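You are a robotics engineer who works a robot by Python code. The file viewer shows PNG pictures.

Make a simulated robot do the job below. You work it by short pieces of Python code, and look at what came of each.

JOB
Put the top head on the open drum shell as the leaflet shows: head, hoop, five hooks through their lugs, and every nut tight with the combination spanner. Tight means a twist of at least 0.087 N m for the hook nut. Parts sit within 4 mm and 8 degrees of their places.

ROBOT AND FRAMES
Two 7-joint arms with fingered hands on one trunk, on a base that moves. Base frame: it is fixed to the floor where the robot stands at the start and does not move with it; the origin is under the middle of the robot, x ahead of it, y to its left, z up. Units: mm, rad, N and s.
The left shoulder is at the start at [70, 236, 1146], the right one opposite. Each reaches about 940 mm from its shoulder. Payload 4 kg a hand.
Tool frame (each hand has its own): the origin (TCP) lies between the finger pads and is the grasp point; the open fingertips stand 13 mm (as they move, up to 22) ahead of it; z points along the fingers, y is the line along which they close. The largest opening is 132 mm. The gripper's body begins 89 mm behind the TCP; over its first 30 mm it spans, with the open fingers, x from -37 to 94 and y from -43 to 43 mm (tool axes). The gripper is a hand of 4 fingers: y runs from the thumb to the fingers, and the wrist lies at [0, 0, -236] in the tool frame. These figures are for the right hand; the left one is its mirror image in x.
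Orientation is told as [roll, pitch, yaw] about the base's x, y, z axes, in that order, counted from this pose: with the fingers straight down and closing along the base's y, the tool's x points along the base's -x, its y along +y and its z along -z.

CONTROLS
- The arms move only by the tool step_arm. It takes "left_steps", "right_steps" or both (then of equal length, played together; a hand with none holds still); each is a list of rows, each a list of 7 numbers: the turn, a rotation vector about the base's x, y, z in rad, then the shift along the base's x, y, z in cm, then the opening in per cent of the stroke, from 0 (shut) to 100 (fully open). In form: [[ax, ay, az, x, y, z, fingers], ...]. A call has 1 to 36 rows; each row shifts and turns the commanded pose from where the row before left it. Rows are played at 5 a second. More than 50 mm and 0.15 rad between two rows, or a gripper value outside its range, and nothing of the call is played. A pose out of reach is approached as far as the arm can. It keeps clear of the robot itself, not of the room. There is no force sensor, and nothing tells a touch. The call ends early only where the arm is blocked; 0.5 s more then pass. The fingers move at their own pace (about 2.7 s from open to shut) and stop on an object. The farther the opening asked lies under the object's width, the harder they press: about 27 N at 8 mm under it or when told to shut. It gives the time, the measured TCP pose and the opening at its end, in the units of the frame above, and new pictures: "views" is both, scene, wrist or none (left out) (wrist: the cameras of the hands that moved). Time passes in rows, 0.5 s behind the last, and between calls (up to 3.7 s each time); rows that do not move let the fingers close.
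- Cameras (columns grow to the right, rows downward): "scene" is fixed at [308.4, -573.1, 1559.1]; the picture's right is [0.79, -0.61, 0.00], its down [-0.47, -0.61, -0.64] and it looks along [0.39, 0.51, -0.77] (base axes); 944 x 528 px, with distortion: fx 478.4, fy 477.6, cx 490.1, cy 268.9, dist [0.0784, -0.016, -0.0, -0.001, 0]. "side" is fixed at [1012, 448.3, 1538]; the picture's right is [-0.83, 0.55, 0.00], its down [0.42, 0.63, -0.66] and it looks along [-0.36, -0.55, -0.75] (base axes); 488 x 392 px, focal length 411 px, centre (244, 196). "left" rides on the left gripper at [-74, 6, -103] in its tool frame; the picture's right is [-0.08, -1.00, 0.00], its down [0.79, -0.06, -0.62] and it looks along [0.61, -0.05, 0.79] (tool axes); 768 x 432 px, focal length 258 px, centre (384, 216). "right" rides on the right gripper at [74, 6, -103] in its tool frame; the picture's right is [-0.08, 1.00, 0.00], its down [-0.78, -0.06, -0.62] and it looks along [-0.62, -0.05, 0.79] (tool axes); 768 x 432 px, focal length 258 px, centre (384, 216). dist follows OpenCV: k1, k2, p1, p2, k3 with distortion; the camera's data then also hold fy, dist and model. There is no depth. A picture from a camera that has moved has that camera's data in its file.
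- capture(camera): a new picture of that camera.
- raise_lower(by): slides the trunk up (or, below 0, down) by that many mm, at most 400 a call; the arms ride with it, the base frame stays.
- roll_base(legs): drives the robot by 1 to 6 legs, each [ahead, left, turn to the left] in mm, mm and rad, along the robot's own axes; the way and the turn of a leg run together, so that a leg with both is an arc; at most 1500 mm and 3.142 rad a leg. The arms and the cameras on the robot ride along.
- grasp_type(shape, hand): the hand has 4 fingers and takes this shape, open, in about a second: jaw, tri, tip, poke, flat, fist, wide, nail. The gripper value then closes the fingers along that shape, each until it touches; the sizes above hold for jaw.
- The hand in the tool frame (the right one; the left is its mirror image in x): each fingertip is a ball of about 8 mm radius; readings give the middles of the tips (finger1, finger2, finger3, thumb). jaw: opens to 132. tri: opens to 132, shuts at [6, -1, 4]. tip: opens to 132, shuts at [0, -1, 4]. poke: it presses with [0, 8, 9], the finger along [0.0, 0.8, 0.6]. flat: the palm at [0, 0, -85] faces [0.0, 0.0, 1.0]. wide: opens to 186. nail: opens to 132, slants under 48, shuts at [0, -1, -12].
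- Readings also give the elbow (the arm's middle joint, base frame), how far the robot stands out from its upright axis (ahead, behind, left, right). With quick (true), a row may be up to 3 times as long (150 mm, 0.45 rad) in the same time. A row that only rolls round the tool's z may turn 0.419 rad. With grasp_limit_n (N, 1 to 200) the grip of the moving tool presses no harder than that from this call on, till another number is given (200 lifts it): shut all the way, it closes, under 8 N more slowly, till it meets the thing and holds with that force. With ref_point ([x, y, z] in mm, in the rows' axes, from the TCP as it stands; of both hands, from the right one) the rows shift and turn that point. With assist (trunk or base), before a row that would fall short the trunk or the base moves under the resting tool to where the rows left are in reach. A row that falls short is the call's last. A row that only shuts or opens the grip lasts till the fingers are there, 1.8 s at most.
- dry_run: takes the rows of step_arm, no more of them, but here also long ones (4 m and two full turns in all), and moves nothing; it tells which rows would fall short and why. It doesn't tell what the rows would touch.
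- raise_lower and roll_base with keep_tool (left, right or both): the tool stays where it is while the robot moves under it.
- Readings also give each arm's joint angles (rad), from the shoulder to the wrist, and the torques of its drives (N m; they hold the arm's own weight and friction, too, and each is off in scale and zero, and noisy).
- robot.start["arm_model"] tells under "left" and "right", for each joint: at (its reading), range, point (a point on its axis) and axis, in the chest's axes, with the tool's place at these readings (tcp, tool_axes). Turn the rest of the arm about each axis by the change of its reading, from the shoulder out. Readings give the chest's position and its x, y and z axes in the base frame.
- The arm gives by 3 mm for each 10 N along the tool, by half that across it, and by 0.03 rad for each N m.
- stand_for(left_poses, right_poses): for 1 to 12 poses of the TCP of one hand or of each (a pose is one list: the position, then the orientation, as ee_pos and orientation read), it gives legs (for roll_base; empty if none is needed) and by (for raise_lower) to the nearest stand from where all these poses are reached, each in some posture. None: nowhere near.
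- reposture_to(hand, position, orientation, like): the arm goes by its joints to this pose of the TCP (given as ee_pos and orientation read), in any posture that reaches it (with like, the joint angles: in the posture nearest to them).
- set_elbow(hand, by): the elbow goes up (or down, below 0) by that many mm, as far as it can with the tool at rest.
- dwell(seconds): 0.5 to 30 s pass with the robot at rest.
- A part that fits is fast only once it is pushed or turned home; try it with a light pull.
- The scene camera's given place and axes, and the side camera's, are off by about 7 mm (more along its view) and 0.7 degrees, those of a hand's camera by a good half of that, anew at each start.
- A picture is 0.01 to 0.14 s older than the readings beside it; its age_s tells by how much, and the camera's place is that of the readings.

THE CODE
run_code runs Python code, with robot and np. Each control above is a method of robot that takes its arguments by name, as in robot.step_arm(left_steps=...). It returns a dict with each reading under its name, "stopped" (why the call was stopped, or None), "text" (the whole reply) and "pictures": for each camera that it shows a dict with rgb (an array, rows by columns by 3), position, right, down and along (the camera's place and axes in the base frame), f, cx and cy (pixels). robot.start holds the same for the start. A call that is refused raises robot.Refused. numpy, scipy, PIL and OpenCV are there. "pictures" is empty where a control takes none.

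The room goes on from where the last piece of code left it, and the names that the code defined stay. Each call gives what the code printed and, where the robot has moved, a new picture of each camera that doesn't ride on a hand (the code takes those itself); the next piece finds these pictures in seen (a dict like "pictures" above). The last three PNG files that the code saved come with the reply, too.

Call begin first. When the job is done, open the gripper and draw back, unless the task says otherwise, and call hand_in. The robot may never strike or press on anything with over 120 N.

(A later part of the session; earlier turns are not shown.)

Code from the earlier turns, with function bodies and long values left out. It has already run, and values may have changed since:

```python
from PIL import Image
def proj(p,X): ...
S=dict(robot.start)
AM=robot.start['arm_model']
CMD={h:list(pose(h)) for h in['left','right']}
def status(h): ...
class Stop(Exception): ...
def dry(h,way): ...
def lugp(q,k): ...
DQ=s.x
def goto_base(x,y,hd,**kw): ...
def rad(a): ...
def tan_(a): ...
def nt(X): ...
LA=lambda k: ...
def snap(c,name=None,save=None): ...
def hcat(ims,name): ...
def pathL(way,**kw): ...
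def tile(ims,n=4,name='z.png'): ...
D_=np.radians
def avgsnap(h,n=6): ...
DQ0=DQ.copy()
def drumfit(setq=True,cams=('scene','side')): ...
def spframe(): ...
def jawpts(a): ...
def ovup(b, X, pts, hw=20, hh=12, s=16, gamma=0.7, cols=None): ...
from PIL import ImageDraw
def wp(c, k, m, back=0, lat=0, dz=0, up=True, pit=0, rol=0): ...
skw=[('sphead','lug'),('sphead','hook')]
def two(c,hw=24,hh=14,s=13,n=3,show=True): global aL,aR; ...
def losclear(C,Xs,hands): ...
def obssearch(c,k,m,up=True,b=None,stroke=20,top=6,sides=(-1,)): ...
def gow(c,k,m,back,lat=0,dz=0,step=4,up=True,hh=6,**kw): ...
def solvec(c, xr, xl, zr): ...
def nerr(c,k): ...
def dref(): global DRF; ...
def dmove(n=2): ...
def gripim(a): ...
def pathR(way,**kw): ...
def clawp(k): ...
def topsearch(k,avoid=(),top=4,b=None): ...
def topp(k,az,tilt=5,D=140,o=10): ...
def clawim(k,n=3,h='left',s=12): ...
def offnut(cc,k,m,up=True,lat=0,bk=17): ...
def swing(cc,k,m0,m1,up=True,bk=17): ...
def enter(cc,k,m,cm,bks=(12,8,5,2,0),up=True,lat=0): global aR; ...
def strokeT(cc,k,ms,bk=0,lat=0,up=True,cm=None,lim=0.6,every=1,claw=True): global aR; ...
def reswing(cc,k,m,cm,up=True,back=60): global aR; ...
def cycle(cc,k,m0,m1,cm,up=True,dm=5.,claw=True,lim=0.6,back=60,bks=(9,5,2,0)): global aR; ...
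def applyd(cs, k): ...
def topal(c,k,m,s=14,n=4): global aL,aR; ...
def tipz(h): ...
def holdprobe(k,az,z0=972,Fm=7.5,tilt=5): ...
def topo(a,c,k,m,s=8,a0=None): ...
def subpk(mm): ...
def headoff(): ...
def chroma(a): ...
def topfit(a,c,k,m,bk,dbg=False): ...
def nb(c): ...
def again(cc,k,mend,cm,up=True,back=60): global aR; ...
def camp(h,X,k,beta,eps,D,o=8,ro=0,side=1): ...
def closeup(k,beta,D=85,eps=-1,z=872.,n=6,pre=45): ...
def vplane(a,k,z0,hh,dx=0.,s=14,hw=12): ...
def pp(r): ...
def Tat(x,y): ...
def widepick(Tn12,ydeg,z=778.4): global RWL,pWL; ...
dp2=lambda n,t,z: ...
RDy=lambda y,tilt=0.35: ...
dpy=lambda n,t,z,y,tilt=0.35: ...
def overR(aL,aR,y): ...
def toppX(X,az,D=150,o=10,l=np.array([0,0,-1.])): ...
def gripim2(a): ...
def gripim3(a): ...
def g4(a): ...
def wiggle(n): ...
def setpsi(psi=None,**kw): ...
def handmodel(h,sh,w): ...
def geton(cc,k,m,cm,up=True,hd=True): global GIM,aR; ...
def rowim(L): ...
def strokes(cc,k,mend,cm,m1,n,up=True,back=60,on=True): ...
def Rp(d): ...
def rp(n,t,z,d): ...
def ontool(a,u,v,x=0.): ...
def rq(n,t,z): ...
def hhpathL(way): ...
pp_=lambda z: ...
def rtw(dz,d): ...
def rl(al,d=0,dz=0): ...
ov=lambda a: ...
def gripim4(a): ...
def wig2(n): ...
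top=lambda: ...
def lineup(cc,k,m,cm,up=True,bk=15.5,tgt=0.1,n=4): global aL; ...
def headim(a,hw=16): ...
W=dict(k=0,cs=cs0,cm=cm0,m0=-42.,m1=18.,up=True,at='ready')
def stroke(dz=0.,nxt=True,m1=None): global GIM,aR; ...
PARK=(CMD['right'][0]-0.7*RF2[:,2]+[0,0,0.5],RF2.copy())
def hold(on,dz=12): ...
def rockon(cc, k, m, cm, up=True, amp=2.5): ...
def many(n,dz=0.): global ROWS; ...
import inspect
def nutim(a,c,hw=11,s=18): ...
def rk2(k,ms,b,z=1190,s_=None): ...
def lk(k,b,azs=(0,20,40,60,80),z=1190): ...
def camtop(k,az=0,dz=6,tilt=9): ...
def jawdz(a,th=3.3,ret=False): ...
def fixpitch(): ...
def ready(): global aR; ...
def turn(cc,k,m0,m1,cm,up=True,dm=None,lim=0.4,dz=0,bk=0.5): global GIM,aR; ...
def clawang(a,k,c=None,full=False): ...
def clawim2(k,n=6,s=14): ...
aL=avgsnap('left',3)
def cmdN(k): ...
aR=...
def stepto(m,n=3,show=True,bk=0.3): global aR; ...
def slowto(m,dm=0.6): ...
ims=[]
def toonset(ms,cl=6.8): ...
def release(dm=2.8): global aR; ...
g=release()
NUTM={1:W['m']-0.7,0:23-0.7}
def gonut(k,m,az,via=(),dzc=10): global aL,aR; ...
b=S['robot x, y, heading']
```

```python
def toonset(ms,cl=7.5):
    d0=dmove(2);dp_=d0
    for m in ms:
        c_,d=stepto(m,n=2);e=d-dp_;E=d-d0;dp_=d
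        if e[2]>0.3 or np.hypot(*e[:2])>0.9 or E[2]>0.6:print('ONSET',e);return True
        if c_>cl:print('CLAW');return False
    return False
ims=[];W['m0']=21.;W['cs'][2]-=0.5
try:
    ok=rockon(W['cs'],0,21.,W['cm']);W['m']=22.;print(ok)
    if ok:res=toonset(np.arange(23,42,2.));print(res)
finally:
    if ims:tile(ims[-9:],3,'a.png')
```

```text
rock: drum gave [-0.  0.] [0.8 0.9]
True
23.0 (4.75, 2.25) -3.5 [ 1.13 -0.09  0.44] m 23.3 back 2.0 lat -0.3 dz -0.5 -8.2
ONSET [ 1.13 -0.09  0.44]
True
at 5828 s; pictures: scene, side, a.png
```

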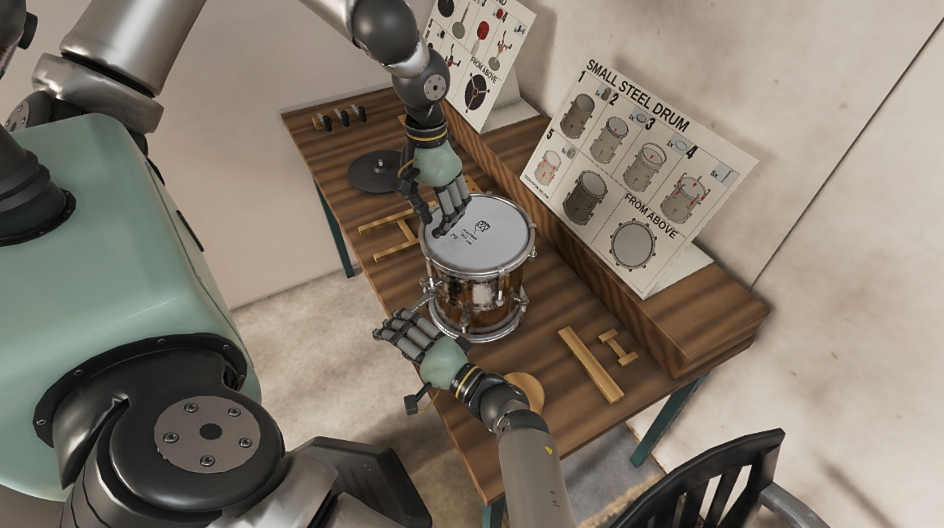

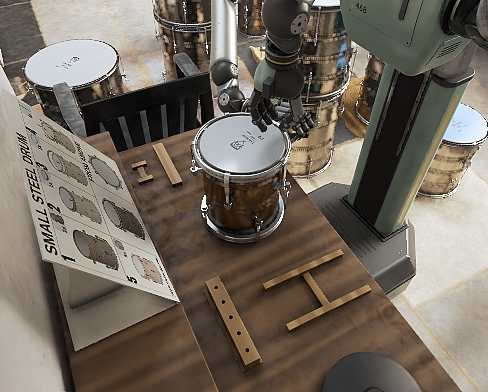

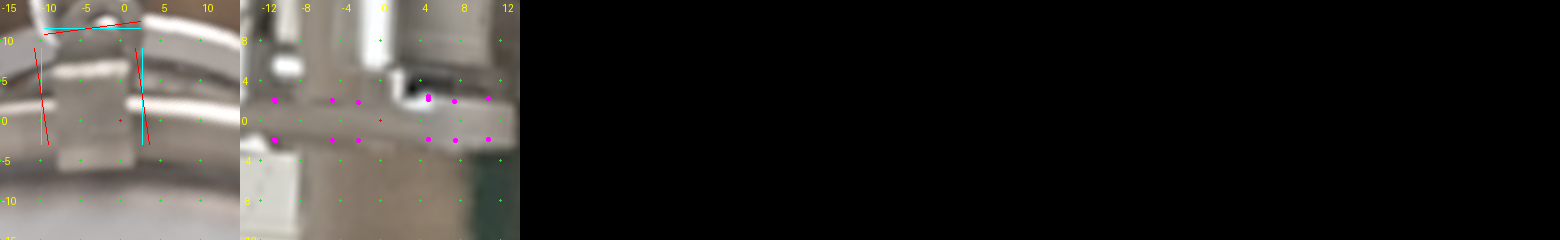

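```python
ims=[]
for m in(24.5,26):
    c_,d=stepto(m,n=4,bk=1.0)
    if c_>6.3:break
tile(ims,3,'a.png')
```

```text
24.5 (5.25, 2.25) -3.5 [ 1.1  -0.11  0.42] m 24.8 back 2.0 lat 1.3 dz -1.6 -8.2
26 (7.0, 3.0) -3.8 [ 1.12 -0.11  0.43] m 26.2 back 2.1 lat 0.3 dz -1.0 -8.2
at 5829 s; pictures: scene, side, a.png
```

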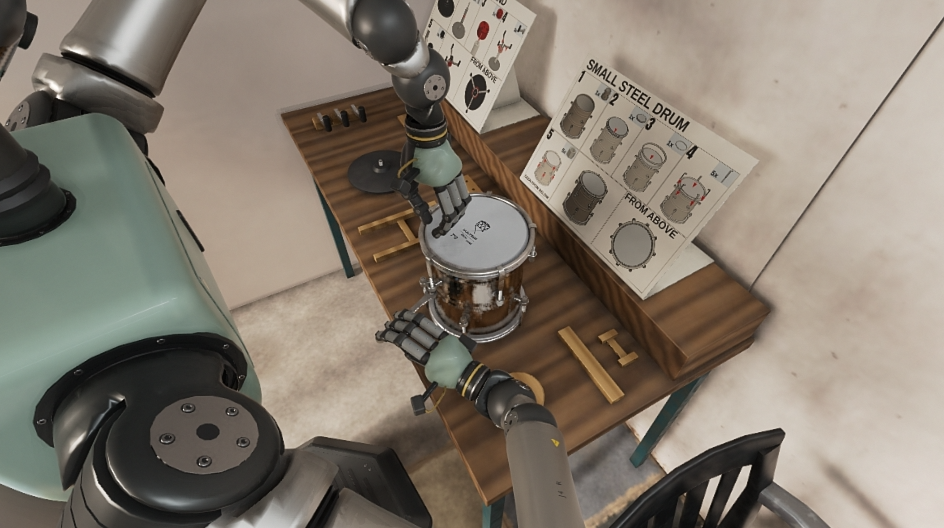

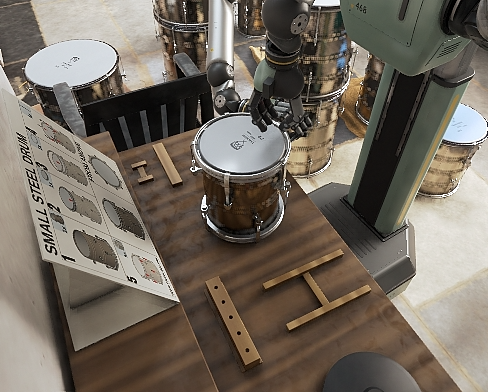

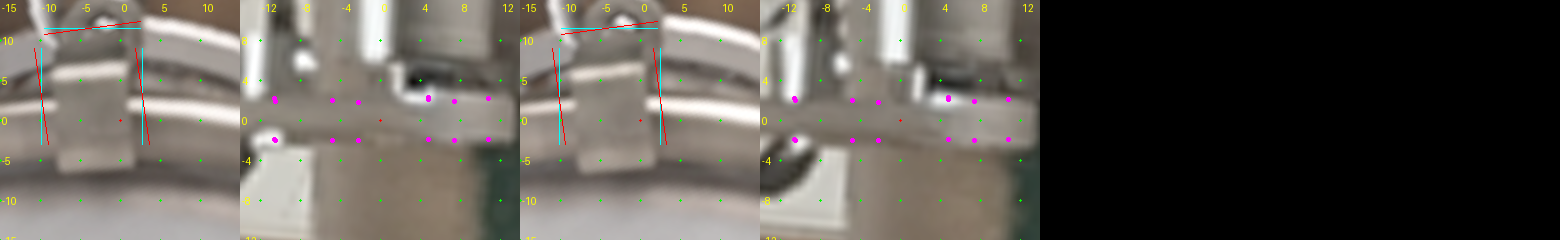

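```python
ims=[]
c_,d=stepto(28.5,n=3,bk=1.0)
g=release(3.2);NUTM[0]=W['m'];tile(ims+g,3,'a.png');gripim4(aR).save('b.png')
```

```text
28.5 (6.75, -0.25) -5.6 [ 2.29 -0.4   1.05] m 28.7 back 2.4 lat -0.3 dz -1.2 -8.2
2.3 -0.0; 4.5 1.8; wedged
2.3 0.0; 4.5 -0.0; 7 0.0; 10 0.0; 15.5 0.0; released True m 23.1 claw (5.5, 6.0) -3.1 [-0.1, -8.2, 3.0]
at 5837 s; pictures: scene, side, a.png, b.png
```

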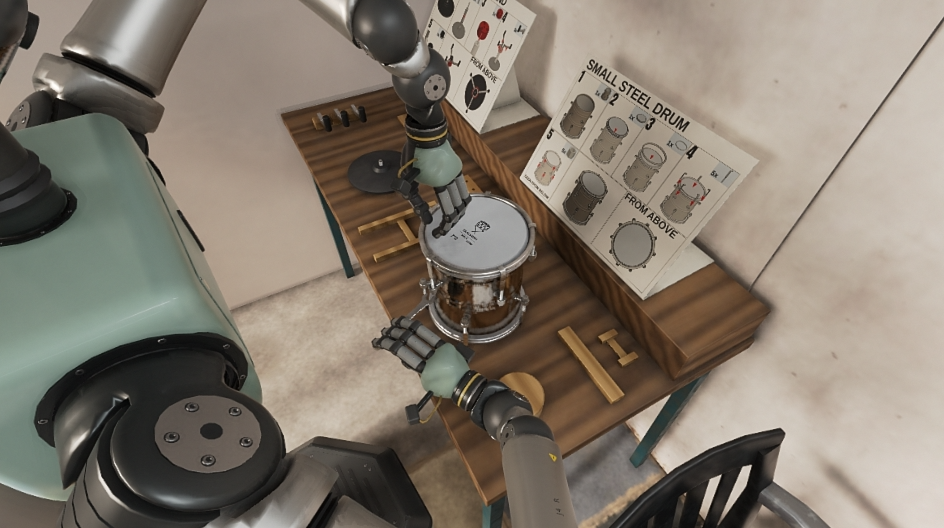

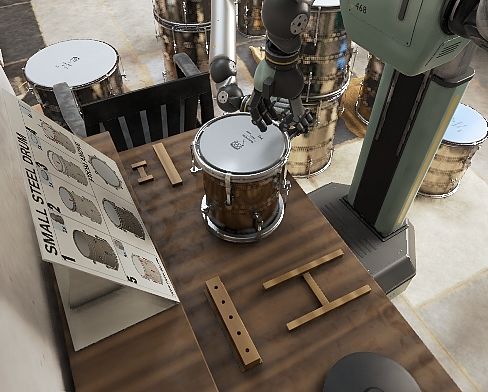

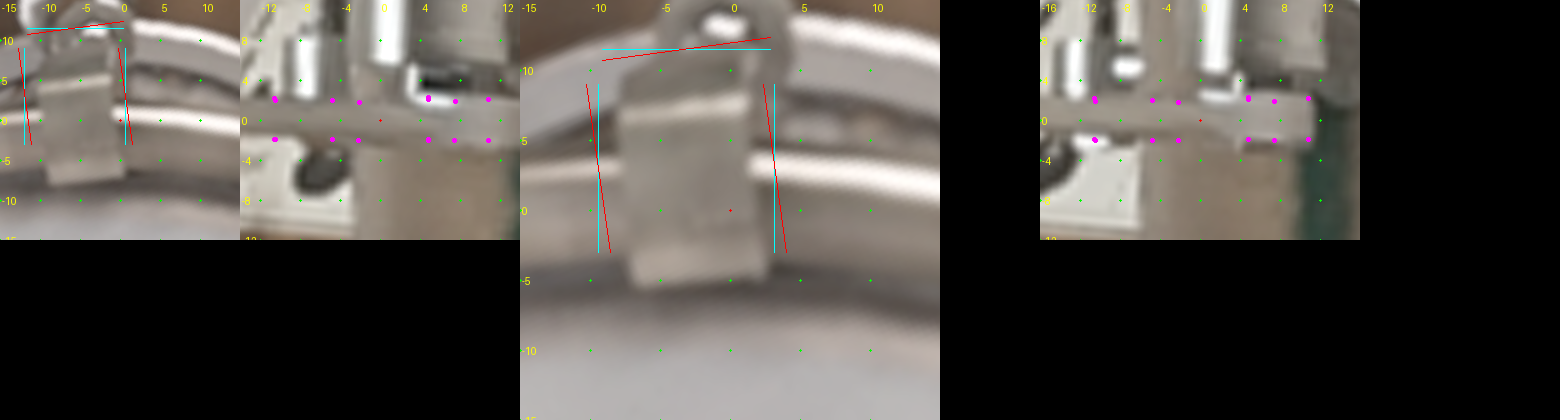

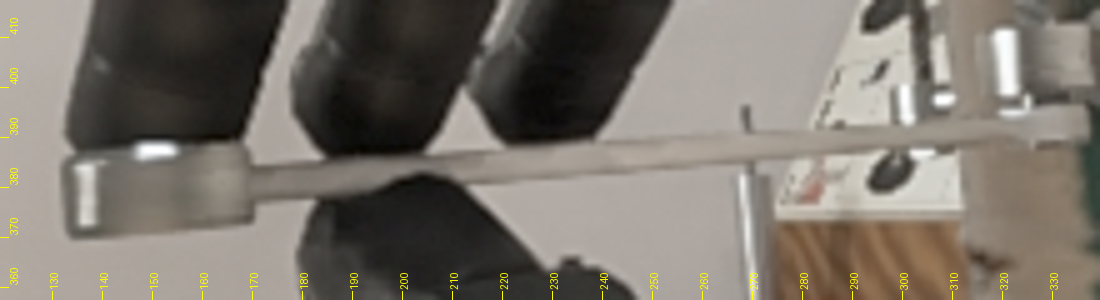

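```python
W['cs'],W['cm']=applyd([W['cs'],W['cm']],0);print(DQ)
for b in[(20,0,-0.205),(30,60,-0.205),(50,150,-0.205),(50,100,0),(60,150,-0.4),(20,60,-0.4),(100,200,-0.3),(100,150,0)]:
    print(b,[(m,mg,j) for m,mg,j,o in rk2(4,[55,40,25,10,-5,-20],b)],[(a_,mg,j) for a_,mg,j,c_ in lk(4,b,(25,10,-10,-30,-50))])
print(S['right_joint angles'],S['left_joint angles'],AM['left']['range'])
```

```text
[661.45  -89.045 890.1   106.2     3.225 960.441  87.77 ]
(20, 0, -0.205) [(55, 0.84, 4), (40, 0.77, 4), (25, 0.7, 2), (10, 0.48, 2), (-5, 0.23, 2), (-20, -0.07, 2)] [(25, 0.31, 3), (10, 0.27, 3), (-10, 0.21, 3), (-30, 0.19, 3), (-50, 0.2, 3)]
(30, 60, -0.205) [(55, 0.79, 4), (40, 0.7, 4), (25, 0.69, 4), (10, 0.65, 2), (-5, 0.41, 2), (-20, 0.13, 2)] [(25, 0.36, 3), (10, 0.29, 3), (-10, 0.22, 3), (-30, 0.17, 3), (-50, 0.18, 3)]
(50, 150, -0.205) [(55, 0.75, 4), (40, 0.62, 4), (25, 0.58, 4), (10, 0.62, 4), (-5, 0.55, 5), (-20, 0.39, 2)] [(25, 0.42, 3), (10, 0.31, 3), (-10, 0.18, 3), (-30, 0.05, 3), (-50, 0.01, 3)]
(50, 100, 0) [(55, 0.6, 4), (40, 0.51, 4), (25, 0.5, 4), (10, 0.57, 4), (-5, 0.42, 5), (-20, 0.34, 5)] [(25, 0.3, 2), (10, 0.17, 2), (-10, 0.03, 3), (-30, -0.08, 3), (-50, -0.11, 2)]
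(60, 150, -0.4) [(55, 0.87, 4), (40, 0.73, 4), (25, 0.67, 4), (10, 0.71, 4), (-5, 0.55, 2), (-20, 0.29, 2)] [(25, 0.42, 5), (10, 0.35, 3), (-10, 0.29, 3), (-30, 0.25, 3), (-50, 0.24, 3)]
(20, 60, -0.4) [(55, 0.83, 2), (40, 0.79, 2), (25, 0.68, 2), (10, 0.5, 2), (-5, 0.26, 2), (-20, -0.02, 2)] [(25, 0.32, 3), (10, 0.29, 3), (-10, 0.24, 3), (-30, 0.21, 3), (-50, 0.21, 3)]
(100, 200, -0.3) [(55, 0.71, 4), (40, 0.57, 4), (25, 0.5, 4), (10, 0.52, 4), (-5, 0.59, 5), (-20, 0.43, 5)] [(25, 0.45, 5), (10, 0.41, 3), (-10, 0.32, 3), (-30, 0.24, 2), (-50, 0.14, 2)]
(100, 150, 0) [(55, 0.51, 4), (40, 0.41, 4), (25, 0.38, 4), (10, 0.42, 4), (-5, 0.38, 5), (-20, 0.36, 5)] [(25, 0.3, 2), (10, 0.17, 2), (-10, 0.02, 2), (-30, -0.08, 2), (-50, -0.16, 2)]
[0.855, 0.941, -1.623, 1.904, -0.274, 0.913, 0.614] [2.244, 0.435, -2.009, 1.998, -1.101, 0.541, 2.039] [[-1.15192, 2.96706], [-0.40143, 2.56563], [-2.56563, 2.56563], [0.03491, 2.51327], [-1.46608, 1.46608], [-2.00713, 2.00713], [-3.00197, 3.00197]]
at 5837 s; pictures: none, as the robot has not moved
```

```python
ims=[]
for cam in('scene','side'):
    a=avgsnap(cam,1);im=Image.fromarray(a['rgb'].astype(np.uint8));d=ImageDraw.Draw(im)
    for b,col in((S['robot x, y, heading'],(0,255,255)),((80,170,-0.3),(255,0,255))):
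        for z in(0,):
            an=np.linspace(0,2*np.pi,60);uv=proj(a,np.c_[b[0]+330*np.cos(an),b[1]+330*np.sin(an),z+0*an]);d.line([tuple(x) for x in uv],fill=col)
    ims.append(im if cam=='scene' else im.resize((732,588)))
hcat(ims,'a.png')
```

```text
at 5837 s; pictures: a.png
```

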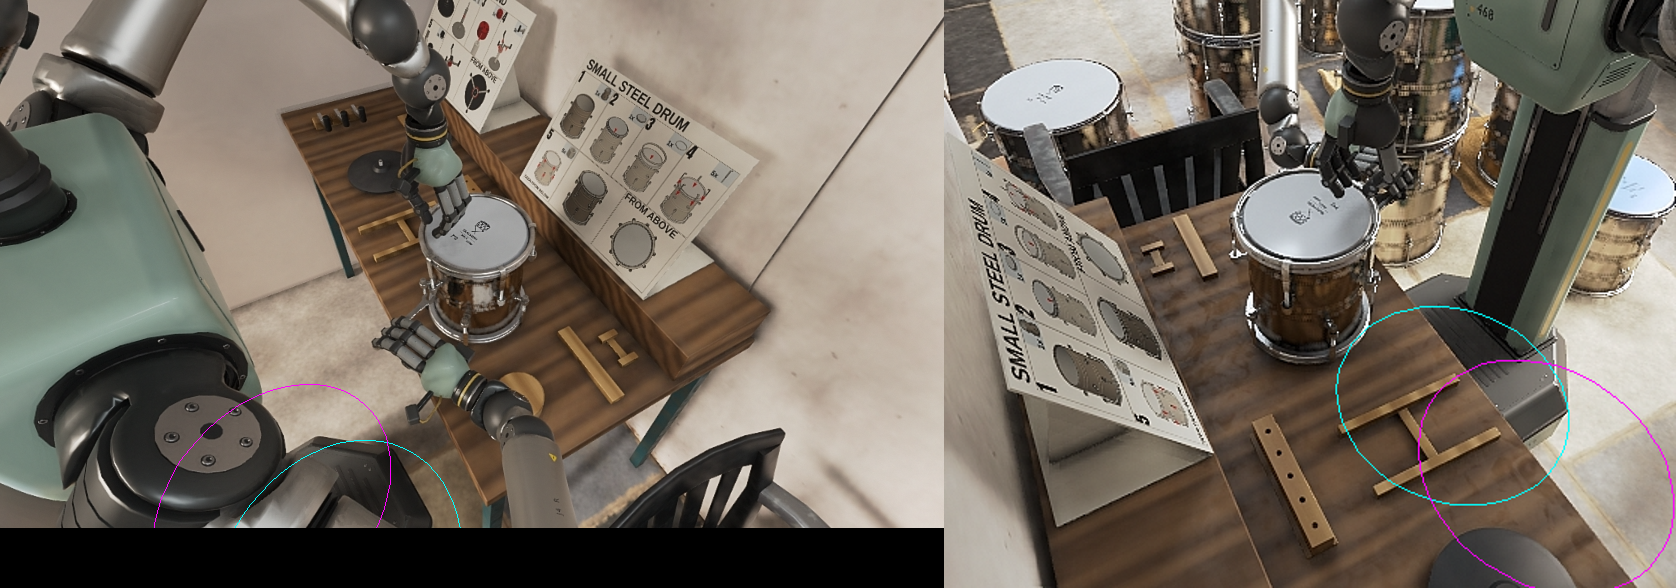

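```python
gow(W['cs'],0,15,60,step=15);pathL([(CMD['left'][0]+[0,0,60],CMD['left'][1],None)],quiet=True)
goto_base(80,170,-0.3);print(status('left'));print(status('right'));print(dmove(1))
c4=np.r_[lugp(DQ,4)[:2],875.3];p_,R_=camtop(4,20,dz=10)
print(dry('left',[(p_+[0,0,40],R_,None),(p_,R_,None)])[:200]);way=[wp(c4,4,45,110),wp(c4,4,25,70),wp(c4,4,10,45)];print(dry('right',way)[:200])
pathL([(p_+[0,0,40],R_,None),(p_,R_,None)],quiet=True);pathR(way,step=25,skip=skw,tol=8)
aR=avgsnap('right',5);t,x,im=clawim2(4);print(t,x)
tile([im,ovup(aR,c4,np.zeros((0,3)),16,14,15)],2,'a.png');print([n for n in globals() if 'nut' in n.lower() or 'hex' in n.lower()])
```

```text
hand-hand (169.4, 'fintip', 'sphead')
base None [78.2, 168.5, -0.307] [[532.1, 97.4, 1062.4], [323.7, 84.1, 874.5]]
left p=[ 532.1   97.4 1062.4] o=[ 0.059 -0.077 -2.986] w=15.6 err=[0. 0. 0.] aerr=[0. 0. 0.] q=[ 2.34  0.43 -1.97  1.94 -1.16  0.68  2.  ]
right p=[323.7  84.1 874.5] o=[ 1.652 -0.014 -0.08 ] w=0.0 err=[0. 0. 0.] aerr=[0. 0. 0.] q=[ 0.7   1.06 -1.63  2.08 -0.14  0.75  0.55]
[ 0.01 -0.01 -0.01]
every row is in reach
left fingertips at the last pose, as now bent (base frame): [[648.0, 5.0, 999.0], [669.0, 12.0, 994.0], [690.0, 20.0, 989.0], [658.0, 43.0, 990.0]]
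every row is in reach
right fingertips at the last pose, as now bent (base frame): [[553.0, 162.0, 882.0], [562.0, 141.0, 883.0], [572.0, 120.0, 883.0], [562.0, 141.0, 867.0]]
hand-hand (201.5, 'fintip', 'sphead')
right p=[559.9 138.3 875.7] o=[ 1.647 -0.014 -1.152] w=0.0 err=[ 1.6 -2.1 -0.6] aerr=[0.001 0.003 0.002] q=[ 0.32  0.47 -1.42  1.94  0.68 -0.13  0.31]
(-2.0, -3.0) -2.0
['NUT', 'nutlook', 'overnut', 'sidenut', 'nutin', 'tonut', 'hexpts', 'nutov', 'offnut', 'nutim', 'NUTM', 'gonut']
at 5847 s; pictures: scene, side, a.png
```

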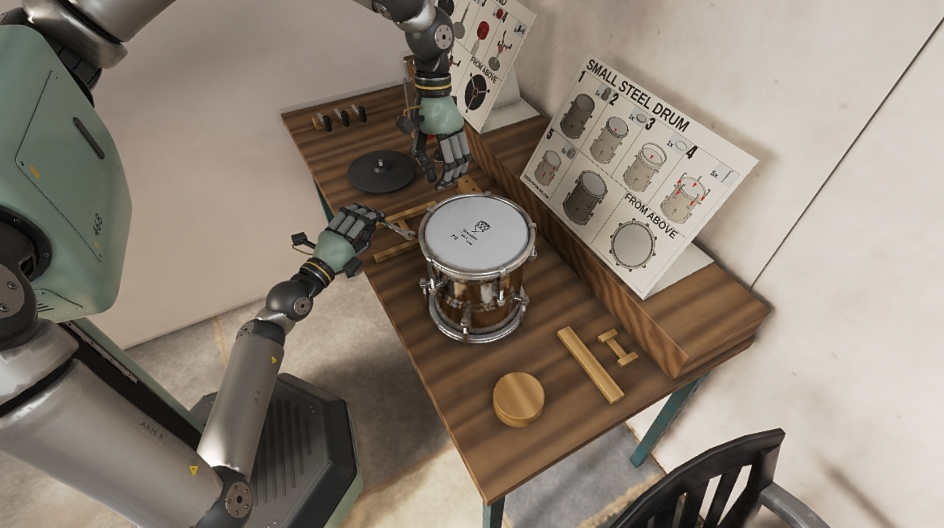

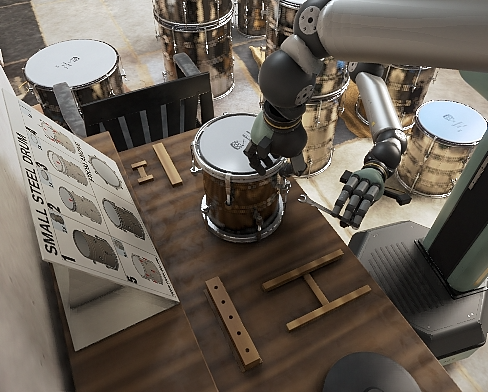

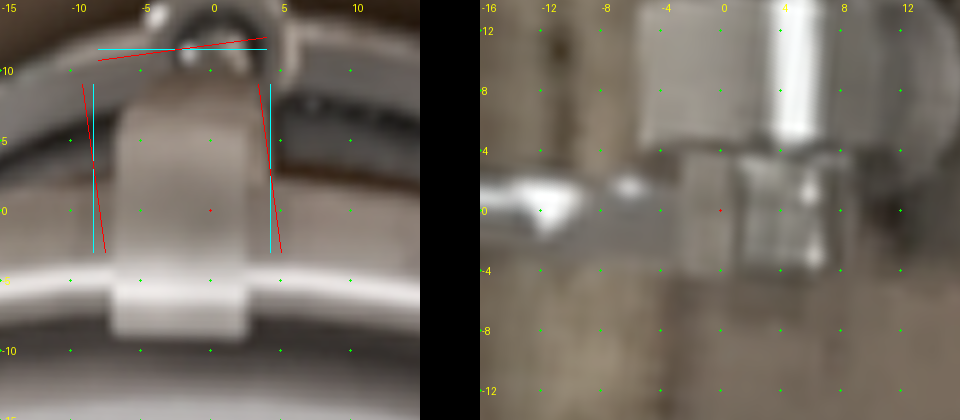

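```python
def camaz(a,c,k):v=np.array(a['position'])-c;return np.degrees(np.arctan2(v[1],v[0])-LA(k))
print((camaz(aR,c4,4)-20+30)%60-30);ims=[]
for m in(-5,-22):
    pathR([wp(c4,4,m,30,0,-10)],step=20,skip=skw,tol=6,quiet=True);aR=avgsnap('right',6);print(m,round(camaz(aR,c4,4),1));ims.append(ovup(aR,c4,np.zeros((0,3)),14,9,22))
tile(ims,2,'a.png')
```

```text
7.174099229184549
-5 -346.6
-22 -363.7
at 5850 s; pictures: scene, side, a.png
```

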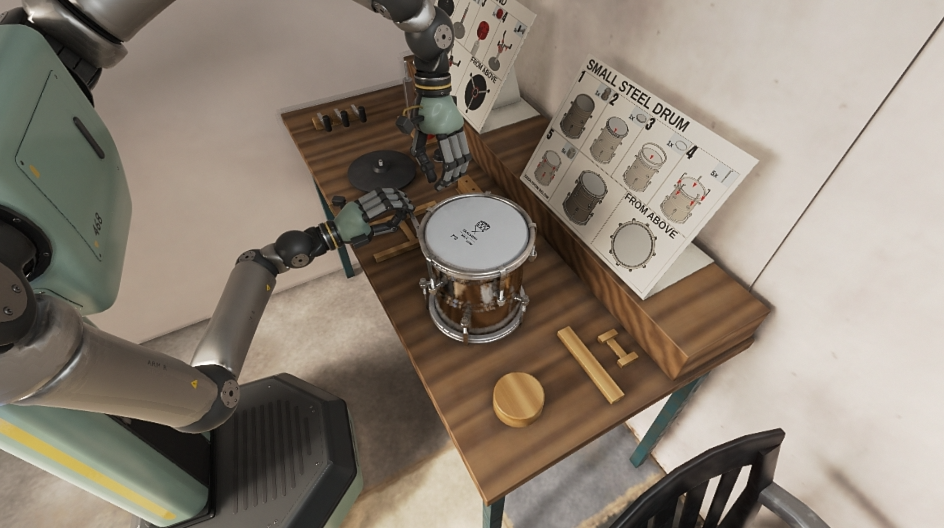

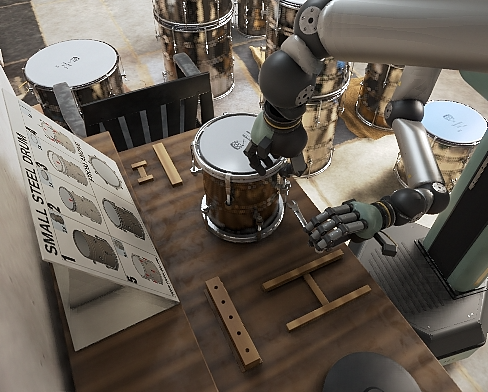

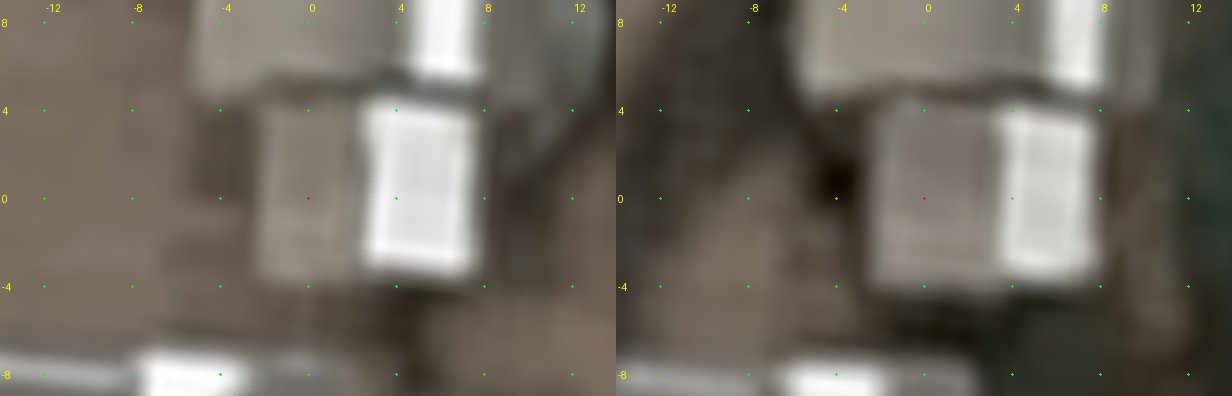

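```python
pathR([wp(c4,4,-5,40),wp(c4,4,9,40)],step=20,skip=skw,tol=6,quiet=True)
def gonut2(k,m):
    global aR,aL
    c=np.r_[lugp(DQ,k)[:2],875.3];pathR([wp(c,k,m,20)],step=10,skip=skw,tol=5,quiet=True)
    aL=avgsnap('left',2);r=topfit(aL,c,k,m,20);A=LA(k)+D_(m);print(r[:4])
    if r[2]<0.04 or r[3]<0.04:r[4].save('x.png');raise Stop()
    e=r[0]-[0,20];cs=c-e[0]*tan_(A)-e[1]*rad(A);W.update(k=k,cs=cs,cm=np.r_[cs[:2],875.7],m0=float(m),m=float(m),n=0);dref();g=ready();t,x,im=clawim2(k,4,8);print('claw',t,x,'cs',np.round(W['cs']-c,1));rowim([r[4].resize((175,240))]+g+[im,ovup(aR,W['cm'],jawpts(aR),20,12,10)]).save('a.png')
gonut2(4,9);W['m1']=42.
print(dry('right',[wp(W['cs'],4,m,b) for m,b in((9,0),(42,0),(41,17),(10,17),(-19,17),(-19,0))])[:200])
```

```text
(array([-2.28, 19.76]), array([2. , 0.4]), np.float64(0.081), np.float64(0.102))
top [-0.49 15.39]; jaw dz -1.2 pitch 0.92; claw (-0.75, -2.25) -2.5 cs [-2.5 -1.2  0. ]
every row is in reach
right fingertips at the last pose, as now bent (base frame): [[637.0, 129.0, 882.0], [635.0, 107.0, 884.0], [633.0, 84.0, 883.0], [634.0, 106.0, 868.0]]
at 5853 s; pictures: scene, side, a.png
```

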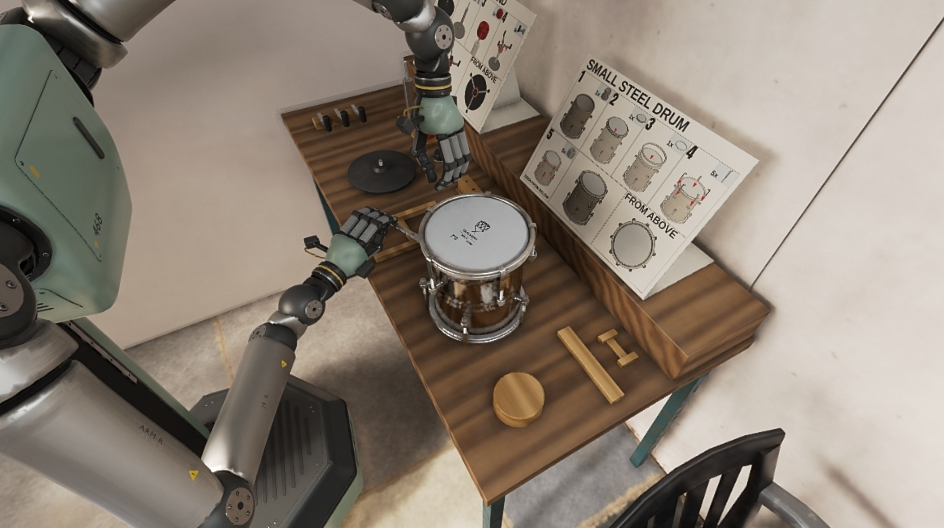

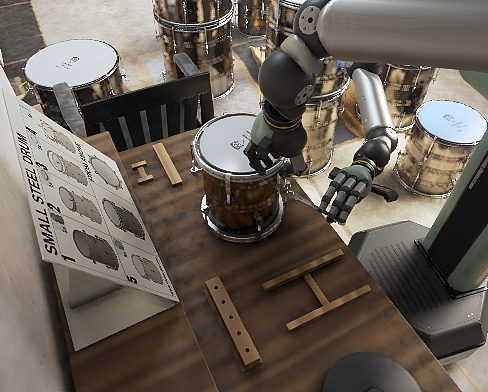

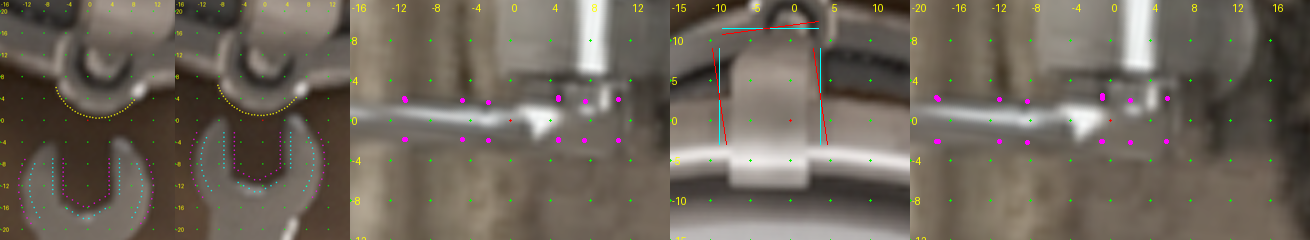

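```python
def turn(cc,k,m0,m1,cm,up=True,dm=None,lim=0.3,dz=0,bk=0.5):
    global aR,GIM
    dm=dm or (10. if W.get('n',0)<3 else 5.);stop=False;ms=list(np.arange(m0+dm,m1-2,dm))+[m1];log=[];mp=m0;dp_=np.r_[DRF['x'][:2],np.degrees(DRF['x'][2]/100)];d0=dp_
    for i,m in enumerate(ms):
        pathR([wp(cc,k,x,bk,0,dz,up=up) for x in np.linspace(mp,m,4 if dm>9 else 3)[1:]],step=10,astep=0.08,quiet=True,skip=skw,tol=2,hh=6);mp=m
        D=dmove(1);d=np.round(D-dp_,2);dp_=D;stop=d[2]>lim or np.hypot(*d[:2])>1.0 or np.hypot(*(D-d0)[:2])>2.5;log.append((round(m),d.tolist()))
        if stop:print('DRUM MOVES',log[-3:]);break
    aR=snap('right');t,x,ci=clawim2(k,3,8);GIM+=[ovup(aR,cm,jawpts(aR),14,12,10),ci]
    print(round(m,1),nerr(cm,k),'drum',np.round(D-d0,2),'claw',t,x,S['right_fingertips'][3][1])
    if stop:W['mon']=m;m-=3;gow(cc,k,m,bk)
    if S['right_fingertips'][3][1]>-7.2:print('THUMB SINKS');raise Stop()
    return m,stop
W['cs'][2]-=0.5;many(4)
```

```text
rock: drum gave [-0.  0.] [-0.  0.]
42.0 m 42.0 back 0.7 lat 0.6 dz -0.6 drum [-0.02 -0.03 -0.01] claw (-6.75, 6.5) 8.3 -8.2
top [-0.99 15.85]; top [ 0.15 15.22]; jaw dz -1.6 pitch 1.66; rock: drum gave [-0. -0.] [-0. -0.]
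42.0 m 41.9 back 2.9 lat -0.9 dz -0.6 drum [ 0.   -0.06  0.01] claw (-12.0, -6.25) -2.2 -7.2
top [ 1.64 15.18]; top [ 1.5  15.73]; top [ 0.37 15.84]; jaw dz -3.8 pitch 2.2; rock: drum gave [-0. -0.] [-0.1 -0. ]
42.0 m 42.0 back 1.8 lat 0.4 dz -1.7 drum [-0.03 -0.05  0.01] claw (14.0, -1.25) -1.0 -7.2
top [-0.58 16.37]; jaw dz -1.4 pitch 2.2; rock: drum gave [-0.1 -0.1] [-0.1 -0. ]
42.0 m 42.0 back 0.7 lat 2.2 dz 0.3 drum [-0.01 -0.   -0.01] claw (5.75, 3.5) -1.9 -8.3
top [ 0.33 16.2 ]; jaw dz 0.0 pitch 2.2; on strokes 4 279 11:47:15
at 5931 s; pictures: scene, side, z.png
```

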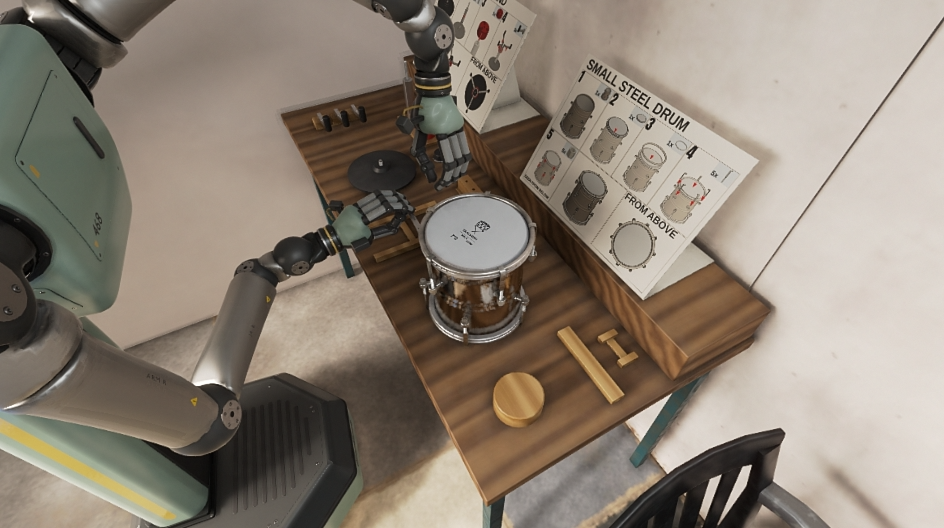

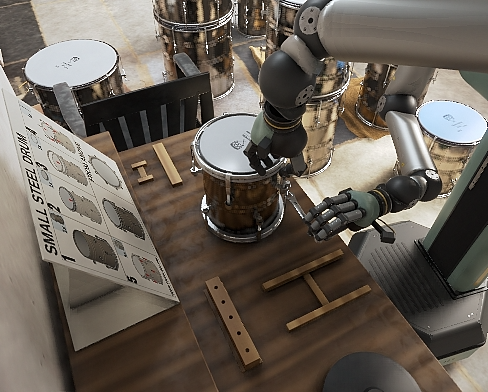

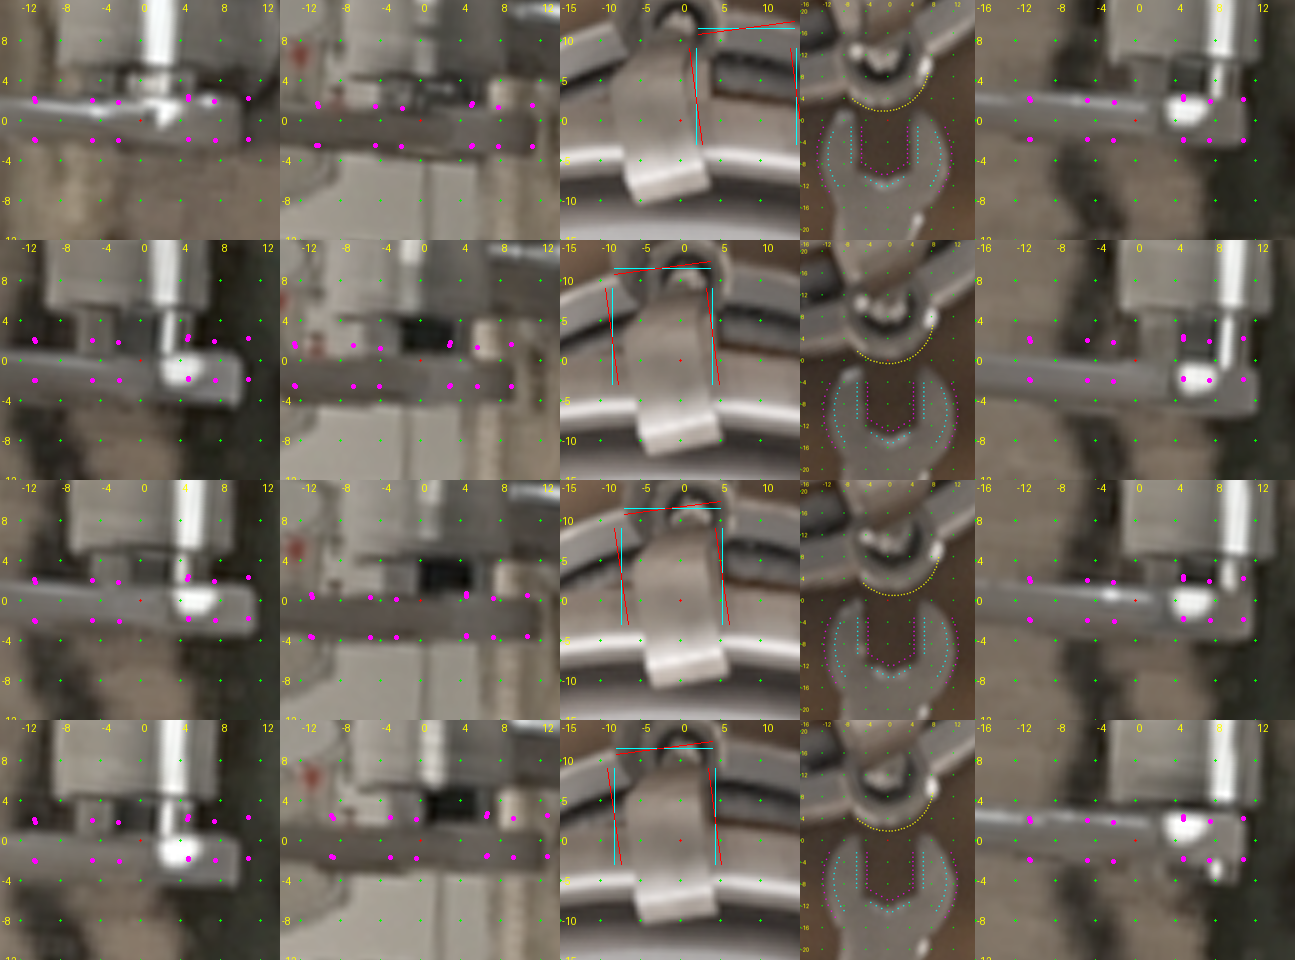

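```python
aR=avgsnap('right',3);gripim4(aR).save('a.png');print(S['right_fingertips'],S['right_grip_width'],jawdz(aR,3.9))
src=inspect.getsource(clawang).replace("np.arange(-9,8,0.1)","np.arange(-15,8,0.1)").replace("np.arange(-12,14.1,0.25)","np.arange(-12,18.1,0.25)").replace("np.linspace(-5,7,30)","np.linspace(-9,6,30)").replace("np.linspace(-6,7,40)","np.linspace(-9,6,40)");exec(src);CLAWSRC=src
t,x,im=clawim2(4);print(t,x);im.save('b.png')
```

```text
[[22.9, 6.2, 5.1], [0.0, 5.6, 5.2], [-23.4, 5.2, 4.7], [-0.1, -7.5, 2.8]] 0.0 (0.0, 1.2, 0.656)
(10.0, 6.25) -2.2
at 5931 s; pictures: a.png, b.png
```

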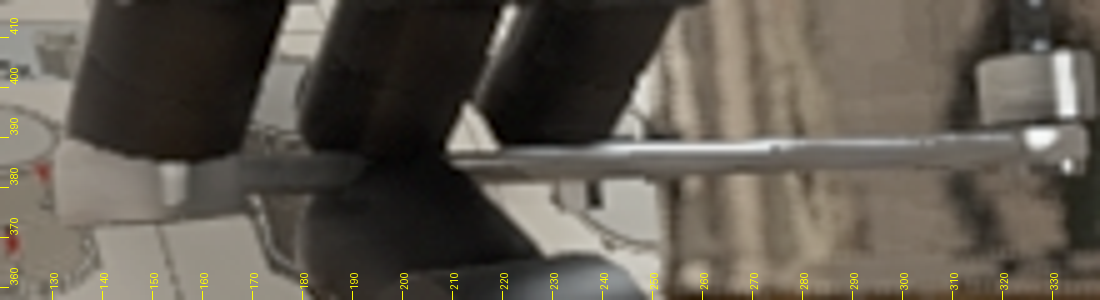

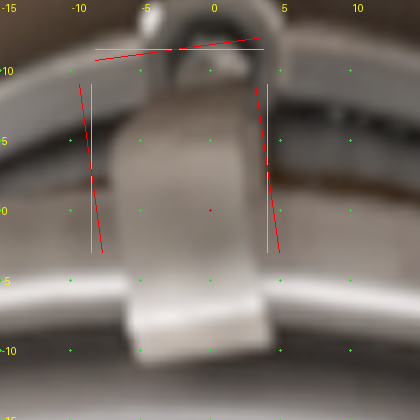

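```python
import linecache
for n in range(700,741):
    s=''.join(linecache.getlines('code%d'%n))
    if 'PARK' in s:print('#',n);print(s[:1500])
print(PARK,nt(PARK[0]),dry('right',[(PARK[0]+[-15,0,70],PARK[1],None),(PARK[0],PARK[1],None)]))
```

```text
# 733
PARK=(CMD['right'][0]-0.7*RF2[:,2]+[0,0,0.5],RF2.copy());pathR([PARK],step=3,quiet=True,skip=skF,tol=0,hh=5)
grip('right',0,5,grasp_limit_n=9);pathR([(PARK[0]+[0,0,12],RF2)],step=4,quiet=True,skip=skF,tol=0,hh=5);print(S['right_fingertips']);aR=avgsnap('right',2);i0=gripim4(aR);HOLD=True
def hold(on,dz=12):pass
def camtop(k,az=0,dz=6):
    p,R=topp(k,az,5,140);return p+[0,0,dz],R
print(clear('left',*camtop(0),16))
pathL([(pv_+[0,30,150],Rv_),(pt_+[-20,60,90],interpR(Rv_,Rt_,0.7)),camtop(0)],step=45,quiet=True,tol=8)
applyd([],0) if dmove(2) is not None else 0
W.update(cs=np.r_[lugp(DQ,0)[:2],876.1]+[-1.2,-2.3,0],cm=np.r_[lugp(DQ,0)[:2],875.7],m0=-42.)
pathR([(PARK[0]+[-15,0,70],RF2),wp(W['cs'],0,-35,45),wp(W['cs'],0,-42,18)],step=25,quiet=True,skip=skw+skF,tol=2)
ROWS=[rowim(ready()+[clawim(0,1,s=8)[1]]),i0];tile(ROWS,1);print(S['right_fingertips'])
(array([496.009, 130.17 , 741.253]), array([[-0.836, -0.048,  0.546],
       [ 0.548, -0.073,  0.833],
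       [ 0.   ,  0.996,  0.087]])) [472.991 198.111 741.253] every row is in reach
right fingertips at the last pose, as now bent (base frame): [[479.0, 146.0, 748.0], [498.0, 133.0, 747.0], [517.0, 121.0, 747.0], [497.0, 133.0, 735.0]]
at 5931 s; pictures: scene, side
```

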